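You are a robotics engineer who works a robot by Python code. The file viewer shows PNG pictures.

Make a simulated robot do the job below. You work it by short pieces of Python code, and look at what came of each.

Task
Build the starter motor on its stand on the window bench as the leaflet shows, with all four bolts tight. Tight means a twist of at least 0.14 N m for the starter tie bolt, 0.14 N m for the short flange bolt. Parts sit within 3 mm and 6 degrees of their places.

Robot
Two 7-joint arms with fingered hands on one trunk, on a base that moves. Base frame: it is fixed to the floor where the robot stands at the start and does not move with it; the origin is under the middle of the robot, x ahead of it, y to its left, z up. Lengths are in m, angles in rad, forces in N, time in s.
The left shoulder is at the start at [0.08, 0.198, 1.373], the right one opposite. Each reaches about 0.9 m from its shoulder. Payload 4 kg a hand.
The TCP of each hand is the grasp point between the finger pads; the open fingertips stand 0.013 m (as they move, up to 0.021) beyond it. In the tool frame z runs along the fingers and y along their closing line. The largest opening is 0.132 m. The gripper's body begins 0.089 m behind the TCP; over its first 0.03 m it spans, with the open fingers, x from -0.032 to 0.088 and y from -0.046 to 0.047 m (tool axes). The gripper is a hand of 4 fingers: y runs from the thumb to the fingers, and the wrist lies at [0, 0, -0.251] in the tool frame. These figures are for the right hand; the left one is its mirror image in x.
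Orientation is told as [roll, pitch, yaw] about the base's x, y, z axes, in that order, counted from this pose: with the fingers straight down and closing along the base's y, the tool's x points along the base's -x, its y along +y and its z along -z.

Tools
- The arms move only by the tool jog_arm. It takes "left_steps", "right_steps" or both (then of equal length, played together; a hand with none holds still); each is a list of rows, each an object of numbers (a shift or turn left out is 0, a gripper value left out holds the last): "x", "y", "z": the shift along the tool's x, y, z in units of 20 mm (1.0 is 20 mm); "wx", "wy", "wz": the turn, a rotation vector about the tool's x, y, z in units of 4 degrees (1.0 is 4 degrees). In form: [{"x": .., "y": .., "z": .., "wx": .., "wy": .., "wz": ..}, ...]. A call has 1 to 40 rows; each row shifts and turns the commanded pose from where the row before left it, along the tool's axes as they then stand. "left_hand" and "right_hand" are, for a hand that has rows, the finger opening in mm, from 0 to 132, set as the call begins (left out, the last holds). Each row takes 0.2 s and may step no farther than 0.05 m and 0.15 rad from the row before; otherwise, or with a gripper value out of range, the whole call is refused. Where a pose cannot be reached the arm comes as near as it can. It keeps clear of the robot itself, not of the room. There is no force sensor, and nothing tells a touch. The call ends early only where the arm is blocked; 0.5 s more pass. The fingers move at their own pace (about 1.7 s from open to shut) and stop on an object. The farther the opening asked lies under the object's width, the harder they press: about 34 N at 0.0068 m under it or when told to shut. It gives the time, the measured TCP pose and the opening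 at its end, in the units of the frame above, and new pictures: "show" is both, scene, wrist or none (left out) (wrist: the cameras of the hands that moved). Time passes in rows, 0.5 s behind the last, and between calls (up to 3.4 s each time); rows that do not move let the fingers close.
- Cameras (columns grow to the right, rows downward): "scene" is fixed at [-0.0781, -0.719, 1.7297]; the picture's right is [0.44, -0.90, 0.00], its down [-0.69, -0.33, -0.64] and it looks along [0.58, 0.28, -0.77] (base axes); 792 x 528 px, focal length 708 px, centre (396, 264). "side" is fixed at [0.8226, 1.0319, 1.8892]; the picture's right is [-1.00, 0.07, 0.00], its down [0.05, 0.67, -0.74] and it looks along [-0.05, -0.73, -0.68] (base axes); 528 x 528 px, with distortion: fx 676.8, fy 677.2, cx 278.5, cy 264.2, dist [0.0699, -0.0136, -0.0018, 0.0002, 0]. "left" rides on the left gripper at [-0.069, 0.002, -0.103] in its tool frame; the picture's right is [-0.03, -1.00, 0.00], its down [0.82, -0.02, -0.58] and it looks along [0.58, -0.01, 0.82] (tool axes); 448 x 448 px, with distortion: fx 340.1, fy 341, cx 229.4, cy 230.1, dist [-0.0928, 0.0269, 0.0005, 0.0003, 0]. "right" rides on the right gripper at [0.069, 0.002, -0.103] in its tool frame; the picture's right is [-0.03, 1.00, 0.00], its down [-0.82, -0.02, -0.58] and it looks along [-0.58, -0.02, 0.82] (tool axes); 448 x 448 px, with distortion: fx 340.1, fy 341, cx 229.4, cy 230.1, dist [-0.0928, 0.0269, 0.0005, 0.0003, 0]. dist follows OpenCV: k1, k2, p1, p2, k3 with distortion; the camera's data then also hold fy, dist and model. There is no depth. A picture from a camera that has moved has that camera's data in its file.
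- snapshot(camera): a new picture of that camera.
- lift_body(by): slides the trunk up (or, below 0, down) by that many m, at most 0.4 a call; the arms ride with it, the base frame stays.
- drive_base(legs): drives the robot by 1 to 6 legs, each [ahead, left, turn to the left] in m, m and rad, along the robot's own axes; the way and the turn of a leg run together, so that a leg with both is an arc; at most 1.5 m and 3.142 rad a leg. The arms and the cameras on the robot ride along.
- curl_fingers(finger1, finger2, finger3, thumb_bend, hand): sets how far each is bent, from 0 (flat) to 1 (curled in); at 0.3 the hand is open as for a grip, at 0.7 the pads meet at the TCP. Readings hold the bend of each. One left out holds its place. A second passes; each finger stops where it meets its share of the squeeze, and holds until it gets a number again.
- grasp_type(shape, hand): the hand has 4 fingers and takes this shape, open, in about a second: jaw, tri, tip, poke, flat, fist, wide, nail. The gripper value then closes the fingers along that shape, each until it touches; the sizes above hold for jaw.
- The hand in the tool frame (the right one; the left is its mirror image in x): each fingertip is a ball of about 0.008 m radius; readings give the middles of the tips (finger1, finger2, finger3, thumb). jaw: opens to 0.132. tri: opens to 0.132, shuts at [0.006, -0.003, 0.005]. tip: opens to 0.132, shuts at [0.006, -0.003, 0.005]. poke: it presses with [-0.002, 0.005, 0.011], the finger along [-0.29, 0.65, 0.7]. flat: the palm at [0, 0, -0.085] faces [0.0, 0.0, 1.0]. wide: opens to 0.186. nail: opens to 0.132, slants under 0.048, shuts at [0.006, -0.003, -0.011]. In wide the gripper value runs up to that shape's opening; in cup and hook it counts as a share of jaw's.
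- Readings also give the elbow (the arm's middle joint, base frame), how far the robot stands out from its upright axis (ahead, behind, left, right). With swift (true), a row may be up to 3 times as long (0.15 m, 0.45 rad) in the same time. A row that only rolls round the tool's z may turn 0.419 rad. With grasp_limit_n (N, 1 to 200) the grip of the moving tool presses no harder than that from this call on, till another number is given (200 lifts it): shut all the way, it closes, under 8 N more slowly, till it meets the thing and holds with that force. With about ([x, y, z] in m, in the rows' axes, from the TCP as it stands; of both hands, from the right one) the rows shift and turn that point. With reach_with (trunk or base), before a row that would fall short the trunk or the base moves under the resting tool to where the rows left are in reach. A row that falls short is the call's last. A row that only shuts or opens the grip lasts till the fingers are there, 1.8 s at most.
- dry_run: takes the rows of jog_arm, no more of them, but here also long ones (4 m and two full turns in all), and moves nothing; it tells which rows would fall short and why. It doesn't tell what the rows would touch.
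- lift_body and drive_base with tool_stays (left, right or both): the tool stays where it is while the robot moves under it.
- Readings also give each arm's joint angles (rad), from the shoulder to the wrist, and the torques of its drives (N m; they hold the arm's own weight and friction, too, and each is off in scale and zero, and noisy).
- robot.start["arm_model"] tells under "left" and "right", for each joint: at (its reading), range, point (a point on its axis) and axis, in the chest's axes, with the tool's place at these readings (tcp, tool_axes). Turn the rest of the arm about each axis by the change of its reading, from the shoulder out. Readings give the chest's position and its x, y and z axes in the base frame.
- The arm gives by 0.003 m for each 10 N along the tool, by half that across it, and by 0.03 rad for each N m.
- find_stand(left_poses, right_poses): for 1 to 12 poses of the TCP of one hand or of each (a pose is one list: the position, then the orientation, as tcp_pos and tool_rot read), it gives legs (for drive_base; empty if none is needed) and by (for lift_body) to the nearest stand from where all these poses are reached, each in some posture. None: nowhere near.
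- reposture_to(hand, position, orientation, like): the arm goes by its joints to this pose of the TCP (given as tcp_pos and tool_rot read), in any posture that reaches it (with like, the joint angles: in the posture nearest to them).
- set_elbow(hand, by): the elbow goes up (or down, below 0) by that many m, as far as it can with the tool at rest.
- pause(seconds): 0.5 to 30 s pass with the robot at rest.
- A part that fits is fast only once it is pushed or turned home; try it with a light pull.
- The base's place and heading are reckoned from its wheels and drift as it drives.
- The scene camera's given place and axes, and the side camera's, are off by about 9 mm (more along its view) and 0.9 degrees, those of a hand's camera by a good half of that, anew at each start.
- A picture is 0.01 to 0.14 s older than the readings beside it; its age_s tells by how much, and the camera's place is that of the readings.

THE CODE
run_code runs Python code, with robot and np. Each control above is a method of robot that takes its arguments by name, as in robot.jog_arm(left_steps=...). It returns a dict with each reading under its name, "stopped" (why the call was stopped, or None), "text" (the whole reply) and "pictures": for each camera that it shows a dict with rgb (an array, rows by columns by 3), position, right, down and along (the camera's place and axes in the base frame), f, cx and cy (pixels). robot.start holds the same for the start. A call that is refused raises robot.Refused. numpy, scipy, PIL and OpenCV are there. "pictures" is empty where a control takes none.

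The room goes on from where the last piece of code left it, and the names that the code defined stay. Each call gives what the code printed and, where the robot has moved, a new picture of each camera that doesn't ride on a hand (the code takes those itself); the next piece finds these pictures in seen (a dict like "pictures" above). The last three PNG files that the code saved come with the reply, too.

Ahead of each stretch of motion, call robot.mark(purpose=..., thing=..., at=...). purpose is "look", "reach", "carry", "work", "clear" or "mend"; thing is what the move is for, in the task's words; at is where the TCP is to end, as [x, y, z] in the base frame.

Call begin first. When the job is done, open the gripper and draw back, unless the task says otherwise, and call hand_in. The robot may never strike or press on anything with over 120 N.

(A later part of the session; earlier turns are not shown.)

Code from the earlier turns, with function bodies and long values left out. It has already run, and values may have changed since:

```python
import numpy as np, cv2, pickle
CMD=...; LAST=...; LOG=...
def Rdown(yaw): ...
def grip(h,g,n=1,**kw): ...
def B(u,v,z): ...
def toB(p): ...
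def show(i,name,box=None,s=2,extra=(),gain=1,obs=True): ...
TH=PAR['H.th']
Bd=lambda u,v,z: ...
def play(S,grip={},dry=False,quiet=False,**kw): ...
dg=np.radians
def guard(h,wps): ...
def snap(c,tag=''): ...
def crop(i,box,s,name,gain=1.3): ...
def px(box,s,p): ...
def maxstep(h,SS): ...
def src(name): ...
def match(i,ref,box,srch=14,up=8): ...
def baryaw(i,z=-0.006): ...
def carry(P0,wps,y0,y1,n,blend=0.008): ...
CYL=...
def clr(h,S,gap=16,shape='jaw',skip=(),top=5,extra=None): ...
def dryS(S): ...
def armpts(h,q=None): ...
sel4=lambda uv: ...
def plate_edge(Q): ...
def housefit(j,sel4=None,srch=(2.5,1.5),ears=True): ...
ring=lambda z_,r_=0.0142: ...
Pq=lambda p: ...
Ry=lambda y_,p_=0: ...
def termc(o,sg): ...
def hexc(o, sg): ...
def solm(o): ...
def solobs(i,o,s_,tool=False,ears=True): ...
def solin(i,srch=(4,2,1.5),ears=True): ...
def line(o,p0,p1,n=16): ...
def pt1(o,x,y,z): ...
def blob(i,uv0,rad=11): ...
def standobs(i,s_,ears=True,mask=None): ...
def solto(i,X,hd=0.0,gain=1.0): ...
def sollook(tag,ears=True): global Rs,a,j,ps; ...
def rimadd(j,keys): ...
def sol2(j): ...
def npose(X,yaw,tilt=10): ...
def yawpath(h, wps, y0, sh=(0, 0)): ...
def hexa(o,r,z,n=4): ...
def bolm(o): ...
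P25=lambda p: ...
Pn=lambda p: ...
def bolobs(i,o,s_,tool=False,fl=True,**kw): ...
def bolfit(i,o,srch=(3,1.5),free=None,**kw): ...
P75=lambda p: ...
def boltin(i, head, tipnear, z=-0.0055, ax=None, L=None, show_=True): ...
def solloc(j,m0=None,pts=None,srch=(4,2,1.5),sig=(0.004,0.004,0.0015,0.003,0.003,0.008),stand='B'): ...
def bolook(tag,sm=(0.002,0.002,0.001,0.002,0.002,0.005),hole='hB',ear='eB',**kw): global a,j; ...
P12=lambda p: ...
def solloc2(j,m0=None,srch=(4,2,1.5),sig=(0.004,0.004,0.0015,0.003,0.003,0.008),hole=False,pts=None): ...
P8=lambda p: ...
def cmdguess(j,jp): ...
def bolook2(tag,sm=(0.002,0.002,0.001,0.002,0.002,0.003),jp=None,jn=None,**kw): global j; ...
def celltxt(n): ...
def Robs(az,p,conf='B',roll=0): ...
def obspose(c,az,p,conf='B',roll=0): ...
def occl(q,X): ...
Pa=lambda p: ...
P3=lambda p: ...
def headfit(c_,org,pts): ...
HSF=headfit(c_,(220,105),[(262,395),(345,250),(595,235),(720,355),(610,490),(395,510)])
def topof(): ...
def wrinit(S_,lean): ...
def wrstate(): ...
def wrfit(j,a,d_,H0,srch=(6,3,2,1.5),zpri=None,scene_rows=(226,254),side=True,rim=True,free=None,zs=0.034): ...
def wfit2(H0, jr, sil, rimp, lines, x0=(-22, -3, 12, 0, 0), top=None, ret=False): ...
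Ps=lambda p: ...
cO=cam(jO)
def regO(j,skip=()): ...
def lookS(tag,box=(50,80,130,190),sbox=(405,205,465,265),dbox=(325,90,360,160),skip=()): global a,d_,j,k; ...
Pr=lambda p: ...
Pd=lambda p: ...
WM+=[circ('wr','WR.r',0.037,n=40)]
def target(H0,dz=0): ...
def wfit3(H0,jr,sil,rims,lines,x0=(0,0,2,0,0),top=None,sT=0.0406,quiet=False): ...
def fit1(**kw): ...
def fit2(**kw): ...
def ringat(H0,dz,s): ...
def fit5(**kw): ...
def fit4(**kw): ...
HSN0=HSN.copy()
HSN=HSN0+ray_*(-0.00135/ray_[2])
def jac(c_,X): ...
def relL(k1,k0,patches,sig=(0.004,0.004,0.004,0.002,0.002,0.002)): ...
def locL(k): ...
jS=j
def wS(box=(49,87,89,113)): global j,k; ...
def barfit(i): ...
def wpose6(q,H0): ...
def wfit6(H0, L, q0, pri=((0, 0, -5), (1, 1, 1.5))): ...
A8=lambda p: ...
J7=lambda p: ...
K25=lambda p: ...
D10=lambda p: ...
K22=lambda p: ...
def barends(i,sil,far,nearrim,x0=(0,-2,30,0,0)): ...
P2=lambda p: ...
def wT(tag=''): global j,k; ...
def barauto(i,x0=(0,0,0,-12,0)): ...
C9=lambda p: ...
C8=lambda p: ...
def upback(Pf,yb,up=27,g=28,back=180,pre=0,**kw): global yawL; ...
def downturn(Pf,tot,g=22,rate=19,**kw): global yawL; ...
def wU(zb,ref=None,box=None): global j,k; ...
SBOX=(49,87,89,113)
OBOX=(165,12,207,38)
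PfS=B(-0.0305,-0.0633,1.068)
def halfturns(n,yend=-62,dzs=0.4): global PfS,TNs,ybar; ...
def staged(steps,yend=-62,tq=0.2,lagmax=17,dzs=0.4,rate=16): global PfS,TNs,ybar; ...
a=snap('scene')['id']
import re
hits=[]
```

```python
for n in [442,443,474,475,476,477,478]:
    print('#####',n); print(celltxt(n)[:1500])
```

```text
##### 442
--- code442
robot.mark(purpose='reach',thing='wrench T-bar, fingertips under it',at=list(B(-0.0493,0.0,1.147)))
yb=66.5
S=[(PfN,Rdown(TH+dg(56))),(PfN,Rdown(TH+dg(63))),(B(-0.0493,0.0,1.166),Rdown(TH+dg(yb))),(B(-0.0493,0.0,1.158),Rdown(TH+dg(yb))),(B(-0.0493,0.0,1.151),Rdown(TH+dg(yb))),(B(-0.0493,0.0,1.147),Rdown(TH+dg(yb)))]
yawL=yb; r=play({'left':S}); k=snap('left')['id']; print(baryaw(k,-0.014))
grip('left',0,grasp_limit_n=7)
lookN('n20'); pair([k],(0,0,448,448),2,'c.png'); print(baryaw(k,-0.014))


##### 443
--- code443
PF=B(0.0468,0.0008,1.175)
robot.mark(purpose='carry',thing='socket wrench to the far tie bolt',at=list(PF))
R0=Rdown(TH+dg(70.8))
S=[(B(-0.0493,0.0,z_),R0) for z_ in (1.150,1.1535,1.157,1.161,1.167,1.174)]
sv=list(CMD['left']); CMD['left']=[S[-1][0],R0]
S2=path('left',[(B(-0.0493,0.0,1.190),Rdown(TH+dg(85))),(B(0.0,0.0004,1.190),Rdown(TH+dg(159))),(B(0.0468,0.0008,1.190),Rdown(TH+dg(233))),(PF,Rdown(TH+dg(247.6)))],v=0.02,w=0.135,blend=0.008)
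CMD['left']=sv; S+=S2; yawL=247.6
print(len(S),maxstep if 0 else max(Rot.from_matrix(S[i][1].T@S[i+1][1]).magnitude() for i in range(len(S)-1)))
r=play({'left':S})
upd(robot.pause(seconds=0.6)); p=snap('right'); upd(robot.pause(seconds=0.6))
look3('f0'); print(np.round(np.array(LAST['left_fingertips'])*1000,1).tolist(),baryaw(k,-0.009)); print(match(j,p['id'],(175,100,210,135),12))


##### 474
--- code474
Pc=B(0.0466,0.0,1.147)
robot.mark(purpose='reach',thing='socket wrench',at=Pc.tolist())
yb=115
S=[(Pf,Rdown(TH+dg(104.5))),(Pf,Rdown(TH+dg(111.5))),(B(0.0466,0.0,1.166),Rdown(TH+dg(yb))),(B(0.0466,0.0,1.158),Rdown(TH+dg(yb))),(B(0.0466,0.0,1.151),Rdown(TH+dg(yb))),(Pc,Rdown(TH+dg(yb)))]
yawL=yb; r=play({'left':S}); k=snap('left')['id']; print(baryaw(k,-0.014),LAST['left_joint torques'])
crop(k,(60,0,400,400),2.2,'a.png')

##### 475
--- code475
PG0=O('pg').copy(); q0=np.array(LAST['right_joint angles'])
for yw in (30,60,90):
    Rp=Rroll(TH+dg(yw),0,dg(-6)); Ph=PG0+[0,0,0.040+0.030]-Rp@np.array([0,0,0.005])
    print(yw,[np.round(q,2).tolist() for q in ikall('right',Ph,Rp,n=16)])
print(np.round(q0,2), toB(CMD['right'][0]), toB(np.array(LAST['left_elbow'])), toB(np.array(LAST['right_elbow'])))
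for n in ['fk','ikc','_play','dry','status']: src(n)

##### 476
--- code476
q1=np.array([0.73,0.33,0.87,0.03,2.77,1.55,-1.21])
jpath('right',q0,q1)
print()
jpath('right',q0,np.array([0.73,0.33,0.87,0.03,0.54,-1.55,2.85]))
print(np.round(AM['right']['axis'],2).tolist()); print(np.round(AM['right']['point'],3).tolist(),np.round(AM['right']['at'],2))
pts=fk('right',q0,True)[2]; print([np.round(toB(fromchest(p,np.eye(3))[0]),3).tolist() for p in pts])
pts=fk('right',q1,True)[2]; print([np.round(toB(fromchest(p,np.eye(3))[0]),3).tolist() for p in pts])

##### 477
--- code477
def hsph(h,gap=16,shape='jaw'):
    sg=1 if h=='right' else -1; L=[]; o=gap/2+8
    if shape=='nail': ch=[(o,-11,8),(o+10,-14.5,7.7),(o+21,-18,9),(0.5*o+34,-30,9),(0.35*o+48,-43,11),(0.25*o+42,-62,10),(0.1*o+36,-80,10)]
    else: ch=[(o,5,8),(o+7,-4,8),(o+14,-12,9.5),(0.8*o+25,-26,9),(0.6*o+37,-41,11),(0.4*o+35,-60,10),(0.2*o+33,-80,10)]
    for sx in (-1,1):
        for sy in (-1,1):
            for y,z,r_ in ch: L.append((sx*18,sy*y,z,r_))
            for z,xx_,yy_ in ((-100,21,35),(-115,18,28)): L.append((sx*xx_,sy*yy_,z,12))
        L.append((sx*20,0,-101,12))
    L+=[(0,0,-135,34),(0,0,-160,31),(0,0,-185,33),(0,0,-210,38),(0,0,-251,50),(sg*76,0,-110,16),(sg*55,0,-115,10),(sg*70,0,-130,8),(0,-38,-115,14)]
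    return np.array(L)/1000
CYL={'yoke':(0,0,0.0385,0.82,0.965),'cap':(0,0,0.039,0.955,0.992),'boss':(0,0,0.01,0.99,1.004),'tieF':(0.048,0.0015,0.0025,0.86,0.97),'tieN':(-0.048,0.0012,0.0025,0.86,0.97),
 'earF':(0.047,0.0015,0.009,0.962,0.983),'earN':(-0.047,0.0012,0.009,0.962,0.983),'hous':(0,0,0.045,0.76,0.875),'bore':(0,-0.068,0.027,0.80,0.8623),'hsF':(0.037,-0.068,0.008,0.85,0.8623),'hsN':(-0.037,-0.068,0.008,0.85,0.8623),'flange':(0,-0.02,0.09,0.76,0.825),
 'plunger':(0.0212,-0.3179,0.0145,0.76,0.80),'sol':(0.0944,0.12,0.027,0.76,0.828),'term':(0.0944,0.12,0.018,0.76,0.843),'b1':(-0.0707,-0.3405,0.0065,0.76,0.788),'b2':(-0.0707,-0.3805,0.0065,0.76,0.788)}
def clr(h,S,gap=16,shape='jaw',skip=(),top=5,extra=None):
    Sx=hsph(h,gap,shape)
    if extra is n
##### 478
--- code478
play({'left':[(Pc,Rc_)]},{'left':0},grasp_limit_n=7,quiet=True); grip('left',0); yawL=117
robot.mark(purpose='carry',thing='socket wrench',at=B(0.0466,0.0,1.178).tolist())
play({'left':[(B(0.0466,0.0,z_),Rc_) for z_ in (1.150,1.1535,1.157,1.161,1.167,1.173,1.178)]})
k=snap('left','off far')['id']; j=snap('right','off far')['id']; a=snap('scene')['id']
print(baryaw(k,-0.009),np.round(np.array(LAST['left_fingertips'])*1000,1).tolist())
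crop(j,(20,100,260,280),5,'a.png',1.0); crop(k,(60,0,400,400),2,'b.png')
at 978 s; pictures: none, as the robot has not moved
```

```python
for n in [568,569,570,571,572,573]:
    print('#####',n); print(celltxt(n)[:2200])
for n in ['wcorr','wfit3','ringat','carry','baryaw','barends']: src(n)
```

```text
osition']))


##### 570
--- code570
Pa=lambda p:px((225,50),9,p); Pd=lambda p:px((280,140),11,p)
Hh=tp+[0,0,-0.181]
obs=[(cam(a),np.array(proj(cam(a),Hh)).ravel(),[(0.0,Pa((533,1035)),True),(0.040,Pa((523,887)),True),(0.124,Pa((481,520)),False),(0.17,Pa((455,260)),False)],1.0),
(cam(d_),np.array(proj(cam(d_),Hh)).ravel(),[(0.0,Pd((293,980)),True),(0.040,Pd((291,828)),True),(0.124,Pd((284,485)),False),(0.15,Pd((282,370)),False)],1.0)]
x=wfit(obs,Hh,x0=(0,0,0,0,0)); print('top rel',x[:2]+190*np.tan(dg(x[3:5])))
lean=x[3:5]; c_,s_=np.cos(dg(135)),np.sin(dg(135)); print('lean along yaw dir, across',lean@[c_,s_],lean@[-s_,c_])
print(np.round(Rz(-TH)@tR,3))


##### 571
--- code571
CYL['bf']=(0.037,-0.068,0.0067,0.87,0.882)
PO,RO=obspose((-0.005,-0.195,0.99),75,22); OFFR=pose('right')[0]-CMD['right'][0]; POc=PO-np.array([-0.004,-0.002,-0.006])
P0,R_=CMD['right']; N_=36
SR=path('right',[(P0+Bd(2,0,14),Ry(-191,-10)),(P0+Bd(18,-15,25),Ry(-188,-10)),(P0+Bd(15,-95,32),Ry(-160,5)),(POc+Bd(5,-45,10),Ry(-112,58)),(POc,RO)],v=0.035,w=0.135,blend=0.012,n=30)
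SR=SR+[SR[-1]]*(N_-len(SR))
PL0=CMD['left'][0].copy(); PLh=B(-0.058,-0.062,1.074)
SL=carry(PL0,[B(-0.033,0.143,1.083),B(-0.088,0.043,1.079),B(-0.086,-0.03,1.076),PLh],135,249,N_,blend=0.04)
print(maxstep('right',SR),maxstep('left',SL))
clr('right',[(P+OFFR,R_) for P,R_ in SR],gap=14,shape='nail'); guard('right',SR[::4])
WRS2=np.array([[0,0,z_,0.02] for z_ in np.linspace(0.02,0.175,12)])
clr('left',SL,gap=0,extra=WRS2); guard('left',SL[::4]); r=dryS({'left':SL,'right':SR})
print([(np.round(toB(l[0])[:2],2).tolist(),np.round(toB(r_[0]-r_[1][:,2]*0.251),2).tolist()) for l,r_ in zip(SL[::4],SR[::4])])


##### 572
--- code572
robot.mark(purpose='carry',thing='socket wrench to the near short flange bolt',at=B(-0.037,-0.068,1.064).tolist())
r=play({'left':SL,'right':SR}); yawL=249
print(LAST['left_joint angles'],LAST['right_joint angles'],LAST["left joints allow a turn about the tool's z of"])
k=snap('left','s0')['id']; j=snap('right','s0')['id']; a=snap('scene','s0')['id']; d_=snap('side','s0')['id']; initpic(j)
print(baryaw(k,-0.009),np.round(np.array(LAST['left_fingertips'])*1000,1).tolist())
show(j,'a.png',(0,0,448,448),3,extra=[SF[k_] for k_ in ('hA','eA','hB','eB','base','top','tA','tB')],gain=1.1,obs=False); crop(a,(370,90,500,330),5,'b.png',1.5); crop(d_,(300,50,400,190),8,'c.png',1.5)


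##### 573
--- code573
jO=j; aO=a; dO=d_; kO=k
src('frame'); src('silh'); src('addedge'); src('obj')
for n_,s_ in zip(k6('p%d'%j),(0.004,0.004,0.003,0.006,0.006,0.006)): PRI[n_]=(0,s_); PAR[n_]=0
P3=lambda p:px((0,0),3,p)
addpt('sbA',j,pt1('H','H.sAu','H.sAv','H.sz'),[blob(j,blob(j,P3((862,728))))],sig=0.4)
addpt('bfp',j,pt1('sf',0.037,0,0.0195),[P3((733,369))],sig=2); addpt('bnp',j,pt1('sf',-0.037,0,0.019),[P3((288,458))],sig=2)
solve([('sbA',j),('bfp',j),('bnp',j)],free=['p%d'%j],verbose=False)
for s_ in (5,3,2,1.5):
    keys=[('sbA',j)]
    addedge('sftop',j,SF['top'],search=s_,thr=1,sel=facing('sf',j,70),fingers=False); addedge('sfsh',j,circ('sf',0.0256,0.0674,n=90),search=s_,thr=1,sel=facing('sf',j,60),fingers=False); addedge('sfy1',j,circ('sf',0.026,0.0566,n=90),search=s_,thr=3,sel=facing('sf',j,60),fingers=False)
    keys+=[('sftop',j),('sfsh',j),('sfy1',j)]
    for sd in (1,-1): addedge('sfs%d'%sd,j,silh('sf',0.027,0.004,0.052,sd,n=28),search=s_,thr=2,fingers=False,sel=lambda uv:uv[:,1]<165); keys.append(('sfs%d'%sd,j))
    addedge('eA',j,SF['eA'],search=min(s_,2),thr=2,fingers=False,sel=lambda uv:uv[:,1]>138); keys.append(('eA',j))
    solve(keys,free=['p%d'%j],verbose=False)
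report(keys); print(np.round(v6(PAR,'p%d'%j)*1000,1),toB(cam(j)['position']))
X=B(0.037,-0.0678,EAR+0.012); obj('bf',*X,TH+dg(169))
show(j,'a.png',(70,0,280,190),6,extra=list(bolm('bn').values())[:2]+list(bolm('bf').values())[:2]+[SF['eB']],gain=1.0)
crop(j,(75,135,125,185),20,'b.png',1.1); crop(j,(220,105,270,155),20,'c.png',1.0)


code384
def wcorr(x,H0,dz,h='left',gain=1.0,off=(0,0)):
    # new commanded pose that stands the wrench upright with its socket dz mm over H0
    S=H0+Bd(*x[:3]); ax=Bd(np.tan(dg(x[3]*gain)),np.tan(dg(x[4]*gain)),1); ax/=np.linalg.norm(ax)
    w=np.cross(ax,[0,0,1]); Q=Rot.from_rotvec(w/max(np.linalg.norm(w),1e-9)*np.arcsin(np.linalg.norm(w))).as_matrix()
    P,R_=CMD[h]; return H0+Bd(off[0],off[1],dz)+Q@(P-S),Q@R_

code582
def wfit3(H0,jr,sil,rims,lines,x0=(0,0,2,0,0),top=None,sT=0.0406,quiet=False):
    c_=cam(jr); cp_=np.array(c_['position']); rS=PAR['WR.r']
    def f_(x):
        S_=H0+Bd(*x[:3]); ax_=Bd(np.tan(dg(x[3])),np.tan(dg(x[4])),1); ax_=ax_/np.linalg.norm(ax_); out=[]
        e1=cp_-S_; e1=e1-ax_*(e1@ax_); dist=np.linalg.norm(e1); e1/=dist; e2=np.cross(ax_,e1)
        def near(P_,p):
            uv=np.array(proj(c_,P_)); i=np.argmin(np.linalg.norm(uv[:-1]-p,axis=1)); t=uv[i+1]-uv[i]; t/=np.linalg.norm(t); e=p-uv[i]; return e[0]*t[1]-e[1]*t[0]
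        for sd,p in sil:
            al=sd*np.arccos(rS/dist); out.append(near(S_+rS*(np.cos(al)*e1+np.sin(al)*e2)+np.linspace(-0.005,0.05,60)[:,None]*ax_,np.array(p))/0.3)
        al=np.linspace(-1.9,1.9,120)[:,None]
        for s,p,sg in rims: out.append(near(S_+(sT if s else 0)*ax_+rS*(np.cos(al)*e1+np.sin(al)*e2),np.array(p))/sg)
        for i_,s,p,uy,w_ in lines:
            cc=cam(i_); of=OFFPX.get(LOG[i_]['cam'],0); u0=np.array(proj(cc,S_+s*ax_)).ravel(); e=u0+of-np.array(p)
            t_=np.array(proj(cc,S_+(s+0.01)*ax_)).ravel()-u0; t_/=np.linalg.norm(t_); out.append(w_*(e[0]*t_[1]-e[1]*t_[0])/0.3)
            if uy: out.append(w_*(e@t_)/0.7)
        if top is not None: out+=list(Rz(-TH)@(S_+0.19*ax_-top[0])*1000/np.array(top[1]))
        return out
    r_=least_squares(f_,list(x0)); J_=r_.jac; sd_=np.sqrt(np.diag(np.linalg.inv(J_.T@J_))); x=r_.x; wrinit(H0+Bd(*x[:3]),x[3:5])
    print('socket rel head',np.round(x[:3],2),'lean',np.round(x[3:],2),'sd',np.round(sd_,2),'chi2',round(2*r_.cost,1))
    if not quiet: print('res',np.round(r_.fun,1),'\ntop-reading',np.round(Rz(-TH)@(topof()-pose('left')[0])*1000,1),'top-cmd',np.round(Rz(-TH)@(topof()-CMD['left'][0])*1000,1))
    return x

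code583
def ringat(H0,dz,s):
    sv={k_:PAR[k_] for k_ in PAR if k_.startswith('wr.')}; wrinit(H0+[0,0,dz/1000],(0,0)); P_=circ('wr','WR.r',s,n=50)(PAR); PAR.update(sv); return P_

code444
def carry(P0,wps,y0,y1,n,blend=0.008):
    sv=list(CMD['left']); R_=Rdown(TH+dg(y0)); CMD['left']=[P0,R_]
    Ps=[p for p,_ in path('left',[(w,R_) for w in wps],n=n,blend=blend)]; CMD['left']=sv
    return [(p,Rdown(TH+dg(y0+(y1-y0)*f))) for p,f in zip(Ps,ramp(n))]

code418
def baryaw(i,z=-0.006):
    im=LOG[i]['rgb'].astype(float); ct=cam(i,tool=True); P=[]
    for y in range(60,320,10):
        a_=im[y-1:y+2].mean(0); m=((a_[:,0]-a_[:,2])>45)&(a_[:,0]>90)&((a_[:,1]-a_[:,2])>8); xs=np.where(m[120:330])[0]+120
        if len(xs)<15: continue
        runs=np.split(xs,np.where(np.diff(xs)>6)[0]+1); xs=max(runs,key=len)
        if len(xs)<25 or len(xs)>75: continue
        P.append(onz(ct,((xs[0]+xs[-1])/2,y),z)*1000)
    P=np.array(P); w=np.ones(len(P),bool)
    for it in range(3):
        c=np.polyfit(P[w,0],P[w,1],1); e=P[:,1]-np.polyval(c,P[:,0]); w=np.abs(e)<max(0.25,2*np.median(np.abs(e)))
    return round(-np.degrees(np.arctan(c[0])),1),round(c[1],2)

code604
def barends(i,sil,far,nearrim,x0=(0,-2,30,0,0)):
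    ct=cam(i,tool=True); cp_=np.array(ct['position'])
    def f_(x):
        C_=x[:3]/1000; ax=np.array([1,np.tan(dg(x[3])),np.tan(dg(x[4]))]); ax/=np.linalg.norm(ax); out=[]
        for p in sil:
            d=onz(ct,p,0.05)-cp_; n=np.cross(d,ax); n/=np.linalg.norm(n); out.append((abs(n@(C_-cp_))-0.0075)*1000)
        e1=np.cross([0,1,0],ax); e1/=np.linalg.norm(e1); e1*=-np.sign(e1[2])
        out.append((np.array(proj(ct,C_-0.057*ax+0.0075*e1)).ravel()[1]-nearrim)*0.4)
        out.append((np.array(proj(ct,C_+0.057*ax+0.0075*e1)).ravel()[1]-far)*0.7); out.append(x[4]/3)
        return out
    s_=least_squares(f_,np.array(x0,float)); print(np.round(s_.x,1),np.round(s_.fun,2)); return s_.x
at 978 s; pictures: none, as the robot has not moved
```

```python
Pc=B(-0.0308,-0.0630,1.046); yb=-22.0
robot.mark(purpose='reach',thing='socket wrench (fingertips under its T-bar)',at=Pc.tolist())
Y_=lambda t:Rdown(TH+dg(t))
S=[(PfS,Y_(-32.5)),(PfS,Y_(-25.5)),(PfS+(Pc-PfS)*0.12,Y_(yb)),(PfS+(Pc-PfS)*0.45,Y_(yb)),(PfS+(Pc-PfS)*0.8,Y_(yb)),(Pc,Y_(yb))]
yawL=yb; r=play({'left':S}); k=snap('left')['id']; j=snap('right')['id']
print(baryaw(k,-0.014),LAST['left_joint torques'],match(j,jS,SBOX,14),match(j,jS,OBOX,5),np.round(np.array(LAST['left_fingertips'])*1000,1).tolist())
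crop(k,(60,0,400,400),2.2,'a.png')
```

```text
left pos [ 0.5506 -0.4705  1.0482] rpy [-0.001  0.003 -0.598] | meas-cmd mm [-7.4 -3.3  2.2] mrad [  0.8   3.  -11. ] w 0.0214 t 979.9
(np.float64(4.6), np.float64(-1.13)) [-0.49, 13.76, 13.57, 5.66, 0.14, -0.18, -0.06] (3.25, 7.875, 0.99) (0.25, 1.25, 0.99) [[-18.2, 18.4, 4.6], [17.7, 19.2, 4.5], [17.8, -17.9, 4.8], [-18.4, -18.8, 4.7]]
at 980 s; pictures: scene, side, a.png
```

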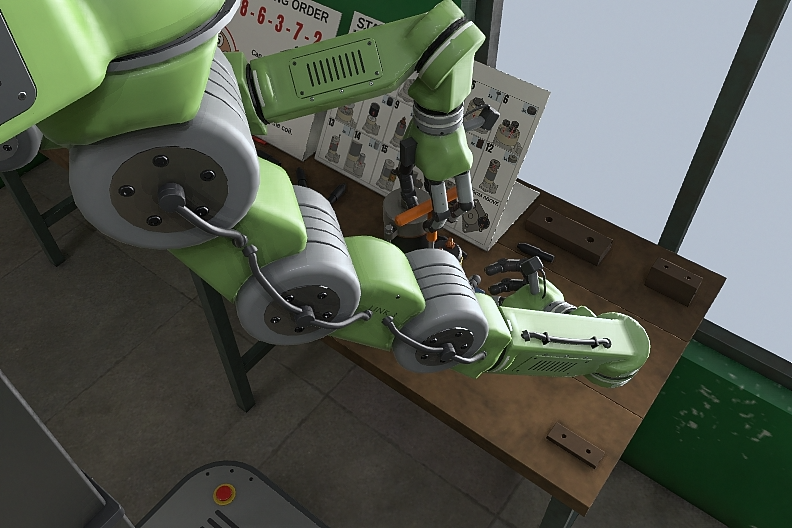

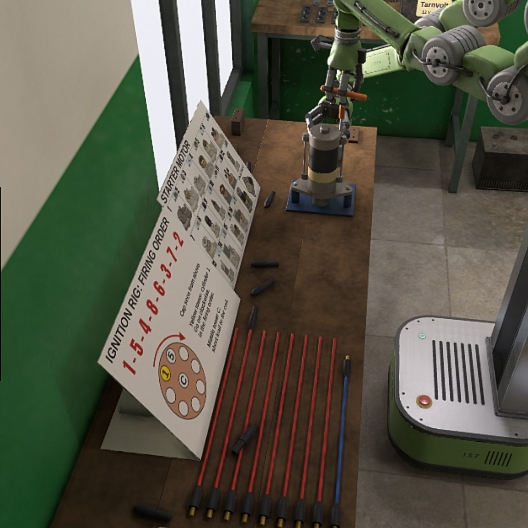

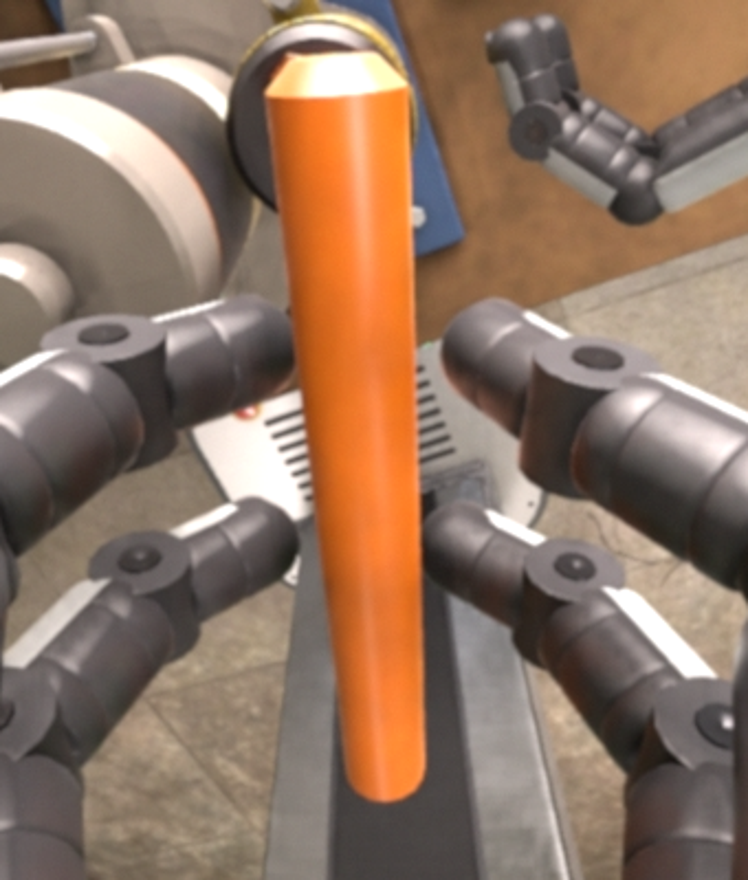

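```python
Pk=lambda p:px((60,0),2.2,p)
xb=barends(k,[Pk((268,110)),Pk((409,110)),Pk((290,300)),Pk((414,300)),Pk((335,700)),Pk((424,700))],Pk((385,802))[1],Pk((340,97))[1],x0=(0,-1,-12,0,0))
print(toB(HSN),toB(HSF))
ray_=HSF-cO['position']; HSF1=HSF+ray_*(-0.00135/ray_[2]); print(toB(HSF1), toB(HSN0))
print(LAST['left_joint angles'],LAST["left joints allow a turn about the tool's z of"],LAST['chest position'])
for kk in (788,792,796,800): 
    try: print(kk,LOG[kk]['cam'],LOG[kk].get('tag'),toB(LOG[kk]['cmd'][0]),baryaw(kk,-0.009))
    except Exception as e: print(kk,e)
for n in (579,580,581,582): print(celltxt(n)[:1800])
```

```text
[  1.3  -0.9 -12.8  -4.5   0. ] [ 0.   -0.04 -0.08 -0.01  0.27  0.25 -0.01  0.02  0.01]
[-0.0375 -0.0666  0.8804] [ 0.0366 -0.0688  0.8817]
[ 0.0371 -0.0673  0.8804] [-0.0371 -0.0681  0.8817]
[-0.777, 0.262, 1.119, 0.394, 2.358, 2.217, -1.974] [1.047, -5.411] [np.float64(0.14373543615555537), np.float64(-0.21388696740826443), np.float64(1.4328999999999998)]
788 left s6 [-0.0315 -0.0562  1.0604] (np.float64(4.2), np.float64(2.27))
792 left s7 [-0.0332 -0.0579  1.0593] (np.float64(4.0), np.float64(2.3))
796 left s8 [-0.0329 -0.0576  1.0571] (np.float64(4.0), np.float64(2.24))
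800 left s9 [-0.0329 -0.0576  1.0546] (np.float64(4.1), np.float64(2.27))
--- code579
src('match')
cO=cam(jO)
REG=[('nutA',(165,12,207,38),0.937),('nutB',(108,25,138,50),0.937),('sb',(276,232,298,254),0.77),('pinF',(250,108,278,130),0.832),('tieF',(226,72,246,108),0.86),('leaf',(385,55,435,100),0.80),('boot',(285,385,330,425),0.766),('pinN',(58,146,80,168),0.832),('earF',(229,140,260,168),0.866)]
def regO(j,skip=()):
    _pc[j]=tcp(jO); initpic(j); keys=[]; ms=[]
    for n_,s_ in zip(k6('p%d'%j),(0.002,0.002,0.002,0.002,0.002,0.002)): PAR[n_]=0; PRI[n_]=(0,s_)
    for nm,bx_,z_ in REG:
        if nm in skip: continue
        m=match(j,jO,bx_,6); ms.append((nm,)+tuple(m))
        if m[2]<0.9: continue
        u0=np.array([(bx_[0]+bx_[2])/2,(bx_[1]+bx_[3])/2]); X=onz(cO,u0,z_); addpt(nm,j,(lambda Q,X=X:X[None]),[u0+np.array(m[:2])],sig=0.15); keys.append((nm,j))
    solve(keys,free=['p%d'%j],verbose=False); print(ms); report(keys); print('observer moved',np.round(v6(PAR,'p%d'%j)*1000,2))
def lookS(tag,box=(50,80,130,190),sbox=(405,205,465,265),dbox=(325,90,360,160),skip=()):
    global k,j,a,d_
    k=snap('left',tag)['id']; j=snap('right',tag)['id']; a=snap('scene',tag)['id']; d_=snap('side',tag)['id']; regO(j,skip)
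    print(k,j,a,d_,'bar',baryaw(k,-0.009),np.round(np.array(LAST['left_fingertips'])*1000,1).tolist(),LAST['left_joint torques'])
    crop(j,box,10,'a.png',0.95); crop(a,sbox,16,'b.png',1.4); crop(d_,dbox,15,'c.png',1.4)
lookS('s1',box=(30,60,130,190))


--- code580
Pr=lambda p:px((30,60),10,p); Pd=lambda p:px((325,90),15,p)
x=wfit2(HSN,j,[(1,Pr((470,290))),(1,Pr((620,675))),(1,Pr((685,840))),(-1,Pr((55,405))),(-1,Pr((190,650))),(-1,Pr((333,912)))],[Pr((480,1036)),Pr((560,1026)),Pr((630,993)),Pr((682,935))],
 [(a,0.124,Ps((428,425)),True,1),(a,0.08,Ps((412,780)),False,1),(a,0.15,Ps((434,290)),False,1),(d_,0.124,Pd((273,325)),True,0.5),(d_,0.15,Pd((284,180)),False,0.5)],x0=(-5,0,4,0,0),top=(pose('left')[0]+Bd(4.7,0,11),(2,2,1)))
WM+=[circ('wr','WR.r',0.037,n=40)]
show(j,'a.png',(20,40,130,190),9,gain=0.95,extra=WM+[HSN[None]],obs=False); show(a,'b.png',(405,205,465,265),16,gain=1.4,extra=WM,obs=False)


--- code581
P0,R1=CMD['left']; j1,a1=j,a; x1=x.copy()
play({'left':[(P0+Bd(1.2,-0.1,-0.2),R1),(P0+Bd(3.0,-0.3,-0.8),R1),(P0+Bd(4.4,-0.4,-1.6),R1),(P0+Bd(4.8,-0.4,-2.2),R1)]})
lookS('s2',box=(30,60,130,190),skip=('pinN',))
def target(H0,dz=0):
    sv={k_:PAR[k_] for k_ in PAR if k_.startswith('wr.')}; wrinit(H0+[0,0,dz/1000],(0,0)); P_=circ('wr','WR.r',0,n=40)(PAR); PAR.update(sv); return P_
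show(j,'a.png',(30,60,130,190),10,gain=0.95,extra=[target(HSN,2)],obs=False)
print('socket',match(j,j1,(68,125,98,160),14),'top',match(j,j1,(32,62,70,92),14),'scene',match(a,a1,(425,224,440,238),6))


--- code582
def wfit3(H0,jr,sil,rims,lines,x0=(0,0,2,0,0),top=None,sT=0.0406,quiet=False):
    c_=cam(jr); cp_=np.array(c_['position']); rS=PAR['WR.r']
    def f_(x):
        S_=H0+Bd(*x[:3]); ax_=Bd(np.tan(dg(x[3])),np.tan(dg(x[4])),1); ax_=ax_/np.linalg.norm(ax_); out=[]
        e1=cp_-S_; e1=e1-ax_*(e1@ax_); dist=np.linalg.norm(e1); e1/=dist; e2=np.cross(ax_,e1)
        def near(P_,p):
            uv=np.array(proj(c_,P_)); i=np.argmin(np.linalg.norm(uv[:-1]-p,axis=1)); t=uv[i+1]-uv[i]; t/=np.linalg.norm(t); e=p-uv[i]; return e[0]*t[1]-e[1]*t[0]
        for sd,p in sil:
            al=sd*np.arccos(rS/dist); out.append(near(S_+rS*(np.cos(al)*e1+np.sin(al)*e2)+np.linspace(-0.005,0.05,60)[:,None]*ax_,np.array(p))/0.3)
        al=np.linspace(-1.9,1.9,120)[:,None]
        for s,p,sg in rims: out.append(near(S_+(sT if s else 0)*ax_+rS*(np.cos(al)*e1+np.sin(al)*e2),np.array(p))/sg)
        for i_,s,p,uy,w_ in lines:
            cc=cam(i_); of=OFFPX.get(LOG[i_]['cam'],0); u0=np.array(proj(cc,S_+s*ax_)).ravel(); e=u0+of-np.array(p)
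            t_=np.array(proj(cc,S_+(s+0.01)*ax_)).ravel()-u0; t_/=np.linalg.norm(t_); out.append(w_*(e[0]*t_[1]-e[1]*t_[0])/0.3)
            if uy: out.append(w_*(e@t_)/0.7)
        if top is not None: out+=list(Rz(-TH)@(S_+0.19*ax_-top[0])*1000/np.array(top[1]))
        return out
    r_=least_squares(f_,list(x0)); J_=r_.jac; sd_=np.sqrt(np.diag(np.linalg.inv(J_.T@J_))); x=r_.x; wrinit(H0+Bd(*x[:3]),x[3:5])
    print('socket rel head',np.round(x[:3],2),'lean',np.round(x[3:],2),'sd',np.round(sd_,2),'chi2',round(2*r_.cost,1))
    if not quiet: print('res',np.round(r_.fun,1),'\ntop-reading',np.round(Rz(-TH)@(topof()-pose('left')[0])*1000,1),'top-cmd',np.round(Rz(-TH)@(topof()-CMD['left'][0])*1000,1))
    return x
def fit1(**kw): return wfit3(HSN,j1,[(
at 980 s; pictures: none, as the robot has not moved
```

```python
Rc_=Y_(-20); yawL=-20
play({'left':[(Pc,Rc_)]},{'left':0},grasp_limit_n=7,quiet=True); grip('left',0)
robot.mark(purpose='carry',thing='socket wrench off the near short flange bolt',at=(Pc+Bd(-2,0,24)).tolist())
play({'left':[(Pc+Bd(*d),Rc_) for d in ((0,0,2.5),(0,0,5.5),(0,0,9),(0,0,13),(-0.7,0,18),(-2,0,24))]})
lookS('off near',box=(30,40,130,190),skip=('pinN',)); crop(k,(60,0,400,400),2,'c.png')
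```

```text
left pos [ 0.5513 -0.4713  1.0467] rpy [-0.006 -0.004 -0.565] | meas-cmd mm [-6.7 -4.   0.7] mrad [ -7.2  -0.2 -12.9] w 0.0001 t 981.4
tips [[-17.6, 6.0, 5.8], [17.6, 5.0, 4.9], [18.2, -7.0, 4.4], [-20.0, -5.4, 6.4]] [0.7, 0.71, 0.7, 0.7]
left pos [ 0.5487 -0.4689  1.072 ] rpy [-0.006 -0.004 -0.565] | meas-cmd mm [-7.4 -2.1  2. ] mrad [ -7.2  -0.2 -12.9] w 0.0001 t 983.3
[('nutA', 0.375, 3.375, 1.0), ('nutB', -0.125, 3.25, 1.0), ('sb', -0.125, 0.75, 0.99), ('pinF', 0.0, 1.0, 1.0), ('tieF', 0.0, 1.0, 1.0), ('leaf', -0.125, 0.75, 1.0), ('boot', -0.125, 0.875, 1.0), ('earF', 0.125, 1.875, 0.96)]
nutA@884:0.28/2 nutB@884:0.29/2 sb@884:0.14/2 pinF@884:0.08/2 tieF@884:0.20/2 leaf@884:0.22/2 boot@884:0.06/2 earF@884:0.07/2
observer moved [ 0.3   0.72  0.81 -2.76  0.74 -0.51]
883 884 885 886 bar (np.float64(5.7), np.float64(0.64)) [[-18.0, 5.4, 5.3], [17.5, 4.8, 5.2], [17.5, -6.7, 5.2], [-19.1, -4.0, 6.3]] [-0.9, 13.93, 14.49, 6.4, 0.01, -0.07, -0.02]
at 983 s; pictures: scene, side, a.png, b.png, c.png
```

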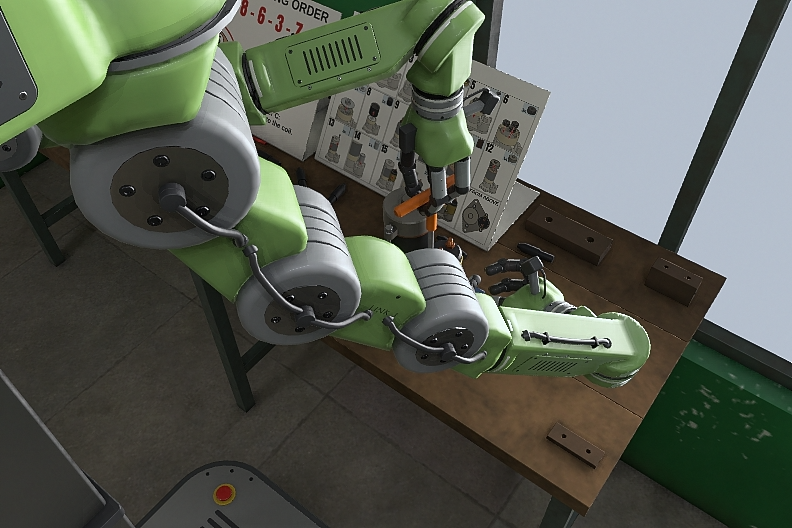

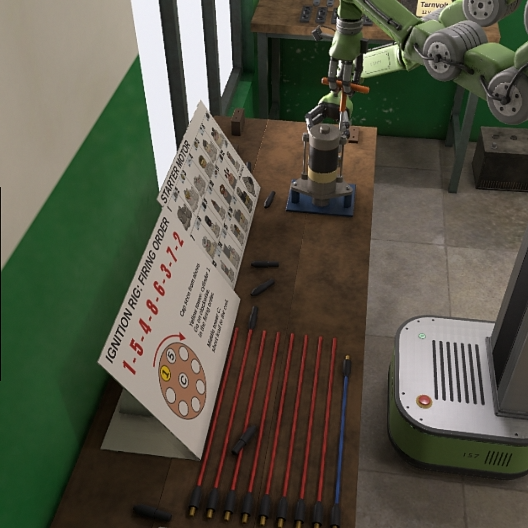

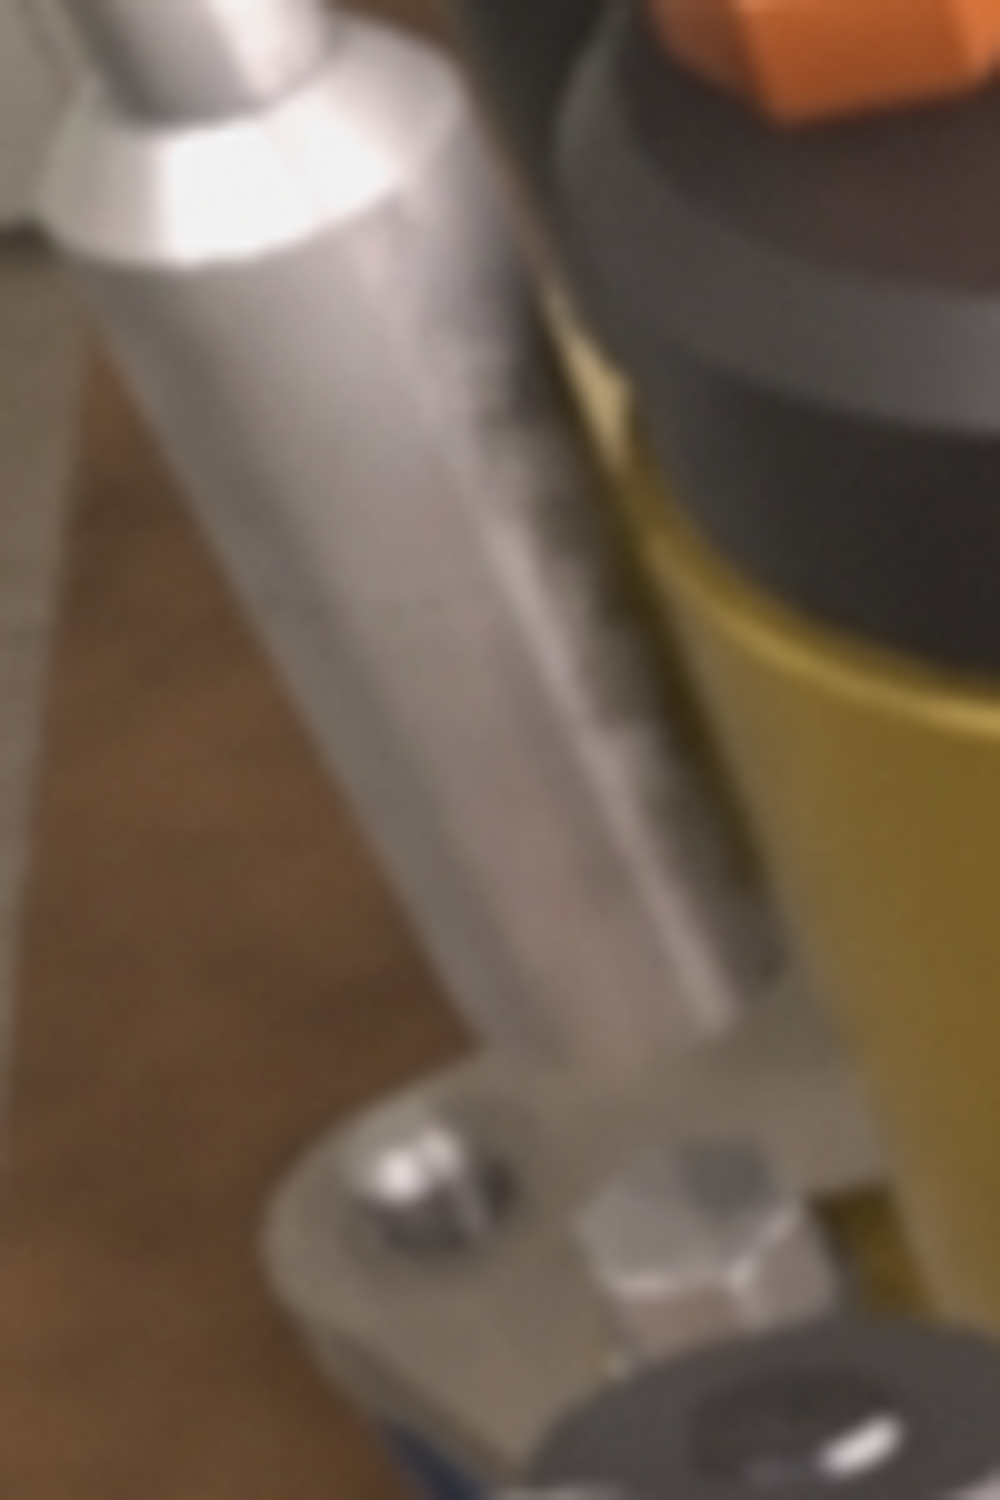

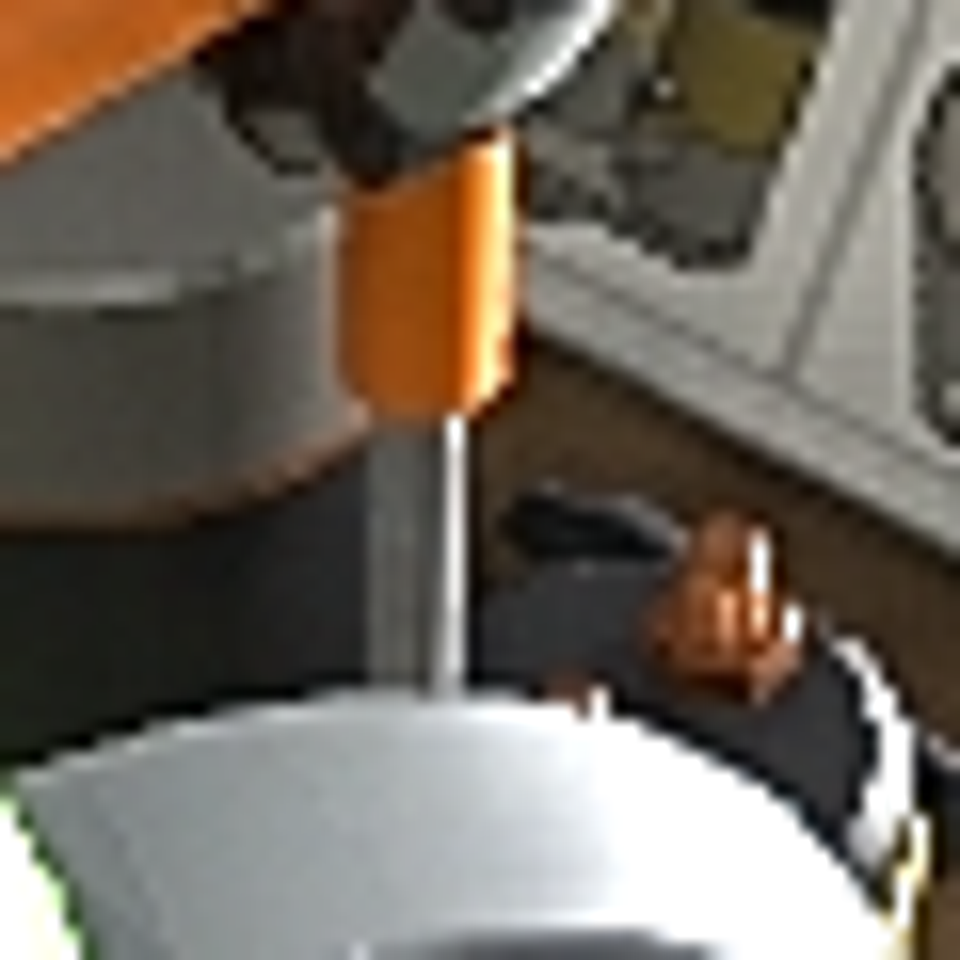

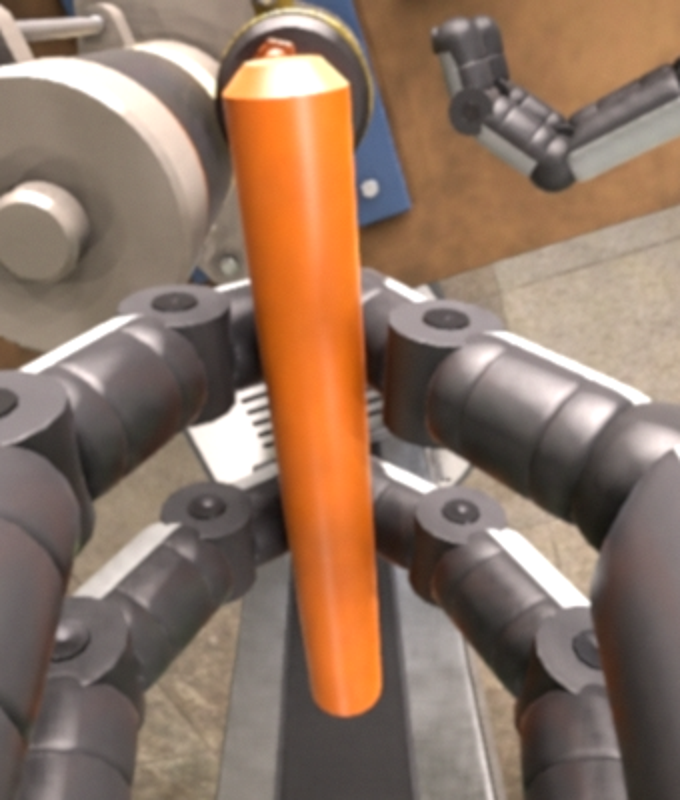

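```python
Pr=lambda p:px((30,40),10,p)
xo=wfit3(HSN,j,[(-1,Pr((112,365))),(-1,Pr((300,715))),(-1,Pr((470,1020)))],[(0,Pr(p),0.7) for p in ((560,1078),(650,1065),(740,1025))]+[(1,Pr(p),0.3) for p in ((50,228),(110,258),(190,268),(300,250),(400,190))],
 [(a,0.124,Ps((425,360)),True,1),(a,0.09,Ps((418,600)),False,1),(a,0.15,Ps((428,220)),False,1)],x0=(0,0,10,0,0),top=(CMD['left'][0]+Bd(-6,-4,11.5),(3,3,1.5)),sT=0.0401)
show(j,'a.png',(30,40,130,190),7,gain=1.1,extra=WM,obs=False)
HSF0=HSF.copy(); HSF=HSF1.copy()
P0=CMD['left'][0].copy(); PFh=B(0.056,-0.0635,1.069)
SL=carry(P0,[B(-0.040,-0.063,1.115),B(-0.030,-0.0635,1.146),B(0.045,-0.0635,1.146),B(0.058,-0.0635,1.115),PFh],-20,224,38,blend=0.02)
print(maxstep('left',SL)); print(np.round([toB(p)[[0,2]] for p,_ in SL],3).tolist())
print({k_:v for k_,v in CYL.items()})
WRS3=np.array([[0,0,z_,0.009] for z_ in np.linspace(0.02,0.171,20)])
clr('left',[(p+Bd(-6.6,-4,0),R_) for p,R_ in SL],gap=0,extra=WRS3); guard('left',SL[::4]); r=dryS({'left':SL})
```

```text
socket rel head [ 2.46  1.77 11.06] lean [-0.96 -1.15] sd [0.18 0.47 0.19 0.19 0.23] chi2 17.2
res [ 1.5  1.  -0.8 -0.2  0.6  0.1  1.2  1.7 -0.2 -2.   0.6 -0.   1.   1.3 -1.   0.2 -0.5 -0.1] 
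top-reading [ 1.4 -2.1  9.3] top-cmd [-5.4 -5.6 11.3]
[np.float64(0.008314575809413369), np.float64(0.12167438213903399)]
[[-0.033, 1.071], [-0.033, 1.072], [-0.034, 1.074], [-0.034, 1.077], [-0.035, 1.081], [-0.035, 1.086], [-0.036, 1.091], [-0.037, 1.097], [-0.038, 1.104], [-0.038, 1.111], [-0.038, 1.119], [-0.036, 1.127], [-0.033, 1.135], [-0.029, 1.14], [-0.024, 1.144], [-0.017, 1.146], [-0.008, 1.146], [-0.0, 1.146], [0.008, 1.146], [0.017, 1.146], [0.025, 1.146], [0.033, 1.146], [0.04, 1.144], [0.046, 1.14], [0.05, 1.134], [0.053, 1.126], [0.055, 1.118], [0.057, 1.11], [0.057, 1.103], [0.057, 1.096], [0.057, 1.09], [0.057, 1.085], [0.056, 1.08], [0.056, 1.077], [0.056, 1.074], [0.056, 1.071], [0.056, 1.07], [0.056, 1.069]]
{'yoke': (0, 0, 0.0385, 0.82, 0.965), 'cap': (0, 0, 0.039, 0.955, 0.992), 'boss': (0, 0, 0.01, 0.99, 1.004), 'tieF': (0.048, 0.0015, 0.0025, 0.86, 0.97), 'tieN': (-0.048, 0.0012, 0.0025, 0.86, 0.97), 'earF': (0.047, 0.0015, 0.009, 0.962, 0.983), 'earN': (-0.047, 0.0012, 0.009, 0.962, 0.983), 'hous': (0, 0, 0.045, 0.76, 0.875), 'bore': (0, -0.068, 0.027, 0.8, 0.8623), 'hsF': (0.037, -0.068, 0.0075, 0.846, 0.8703), 'hsN': (-0.037, -0.068, 0.0075, 0.846, 0.8703), 'flange': (0, -0.02, 0.09, 0.76, 0.825), 'sol': (0, -0.068, 0.027, 0.862, 0.9325), 'tA': (0.013, -0.068, 0.007, 0.93, 0.948), 'tB': (-0.013, -0.068, 0.007, 0.93, 0.948), 'bn': (-0.037, -0.068, 0.0067, 0.87, 0.8815), 'bf': (0.037, -0.068, 0.0067, 0.87, 0.882)}
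left clear: [('sol', 3.5, 0, [0, 0, 139]), ('bf', 8.0, 37, [0, 0, 171]), ('bn', 9.2, 0, [0, 0, 171]), ('tB', 10.5, 0, [0, 0, 123]), ('tA', 18.0, 19, [0, 0, 171])]
guard (r,dz,margin) [(0.52, -0.362, 0.153), (0.519, -0.352, 0.149), (0.516, -0.329, 0.13), (0.52, -0.298, 0.108), (0.538, -0.287, 0.108), (0.563, -0.287, 0.115), (0.583, -0.299, 0.141), (0.588, -0.33, 0.175), (0.588, -0.353, 0.204), (0.587, -0.363, 0.219)]
every row is in reach
at 983 s; pictures: scene, side, a.png
```

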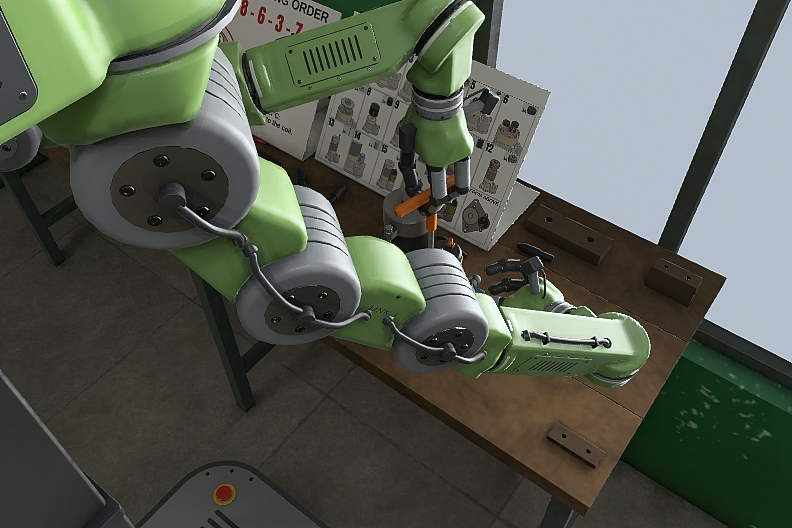

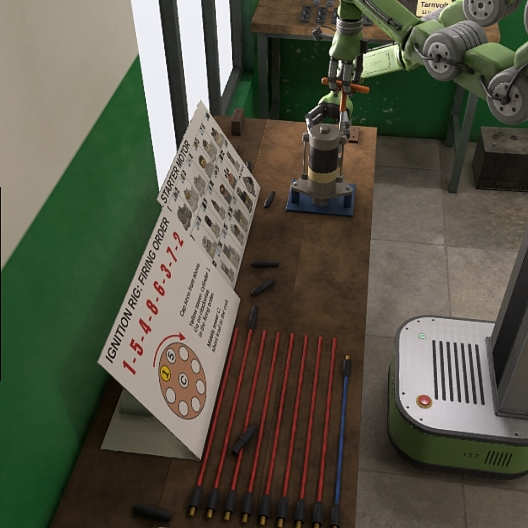

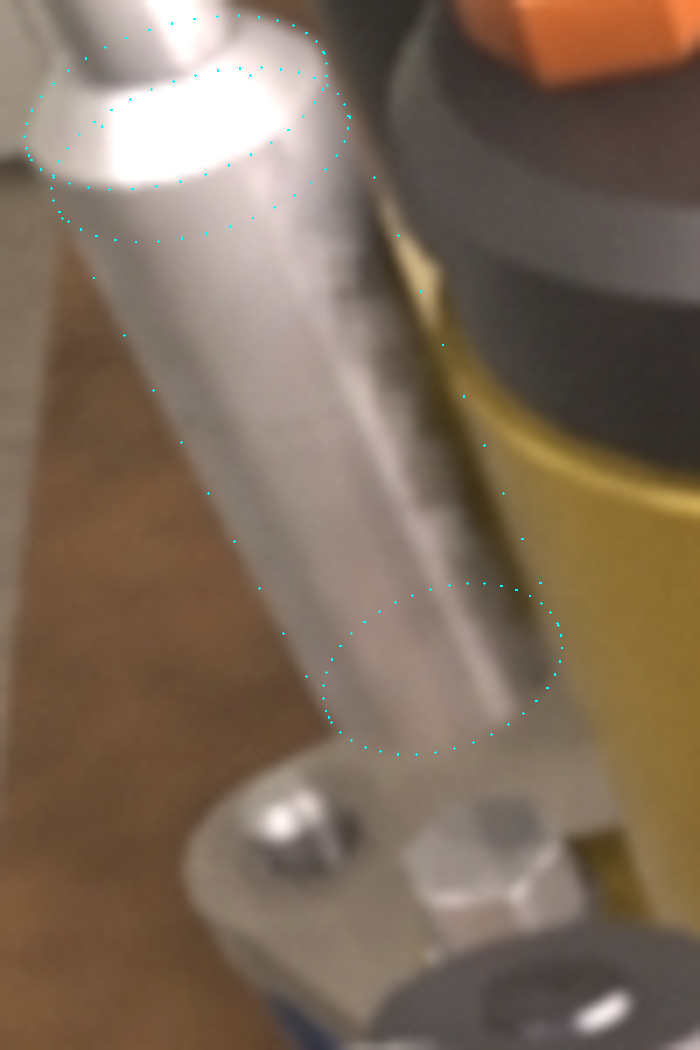

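```python
PFh=B(0.053,-0.061,1.068)
SL=carry(P0,[B(-0.046,-0.063,1.108),B(-0.036,-0.063,1.146),B(0.045,-0.062,1.146),B(0.057,-0.061,1.112),PFh],-20,224,38,blend=0.02)
print(maxstep('left',SL)); clr('left',[(p+Bd(-5.4,-5,0),R_) for p,R_ in SL],gap=0,extra=WRS3); r=dryS({'left':SL})
robot.mark(purpose='carry',thing='socket wrench to the far short flange bolt',at=B(0.043,-0.062,1.061).tolist())
r=play({'left':SL}); yawL=224
print(LAST['left_joint angles'],LAST["left joints allow a turn about the tool's z of"])
FBOX=(205,20,305,170)
lookS('f0',box=FBOX,sbox=(415,185,475,245),dbox=(295,80,335,150),skip=('pinF','tieF','nutA'))
```

```text
[np.float64(0.008599218341187913), np.float64(0.12167438213903399)]
left clear: [('sol', 2.5, 0, [0, 0, 139]), ('bf', 6.5, 37, [0, 0, 171]), ('bn', 9.2, 0, [0, 0, 171]), ('tB', 9.5, 0, [0, 0, 123]), ('hsF', 17.9, 37, [0, 0, 171])]
every row is in reach
left pos [ 0.635  -0.4861  1.0698] rpy [ 0.001 -0.002 -2.588] | meas-cmd mm [-5.5 -3.9  1.8] mrad [ -1.9   1.2 -11.3] w 0.0001 t 991.2
[-0.674, 0.827, 0.159, 0.92, 2.196, 2.447, 2.059] [5.236, -0.873]
[('nutB', -0.5, 2.625, 0.99), ('sb', -0.375, 0.5, 0.99), ('leaf', -0.25, 0.5, 0.99), ('boot', -0.25, 0.75, 1.0), ('pinN', -0.125, 0.625, 0.99), ('earF', 0.0, 1.125, 0.97)]
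nutB@888:0.26/2 sb@888:0.22/2 leaf@888:0.15/2 boot@888:0.19/2 pinN@888:0.23/2 earF@888:0.36/2
observer moved [ 0.36  0.38  0.6  -1.47  0.77 -0.22]
887 888 889 890 bar (np.float64(7.4), np.float64(1.4)) [[-18.0, 5.4, 5.3], [17.2, 2.6, 5.8], [17.5, -6.7, 5.2], [-18.9, -3.1, 4.5]] [-0.41, 17.41, 13.98, 6.1, 0.08, -0.01, -0.03]
at 991 s; pictures: scene, side, a.png, b.png, c.png
```

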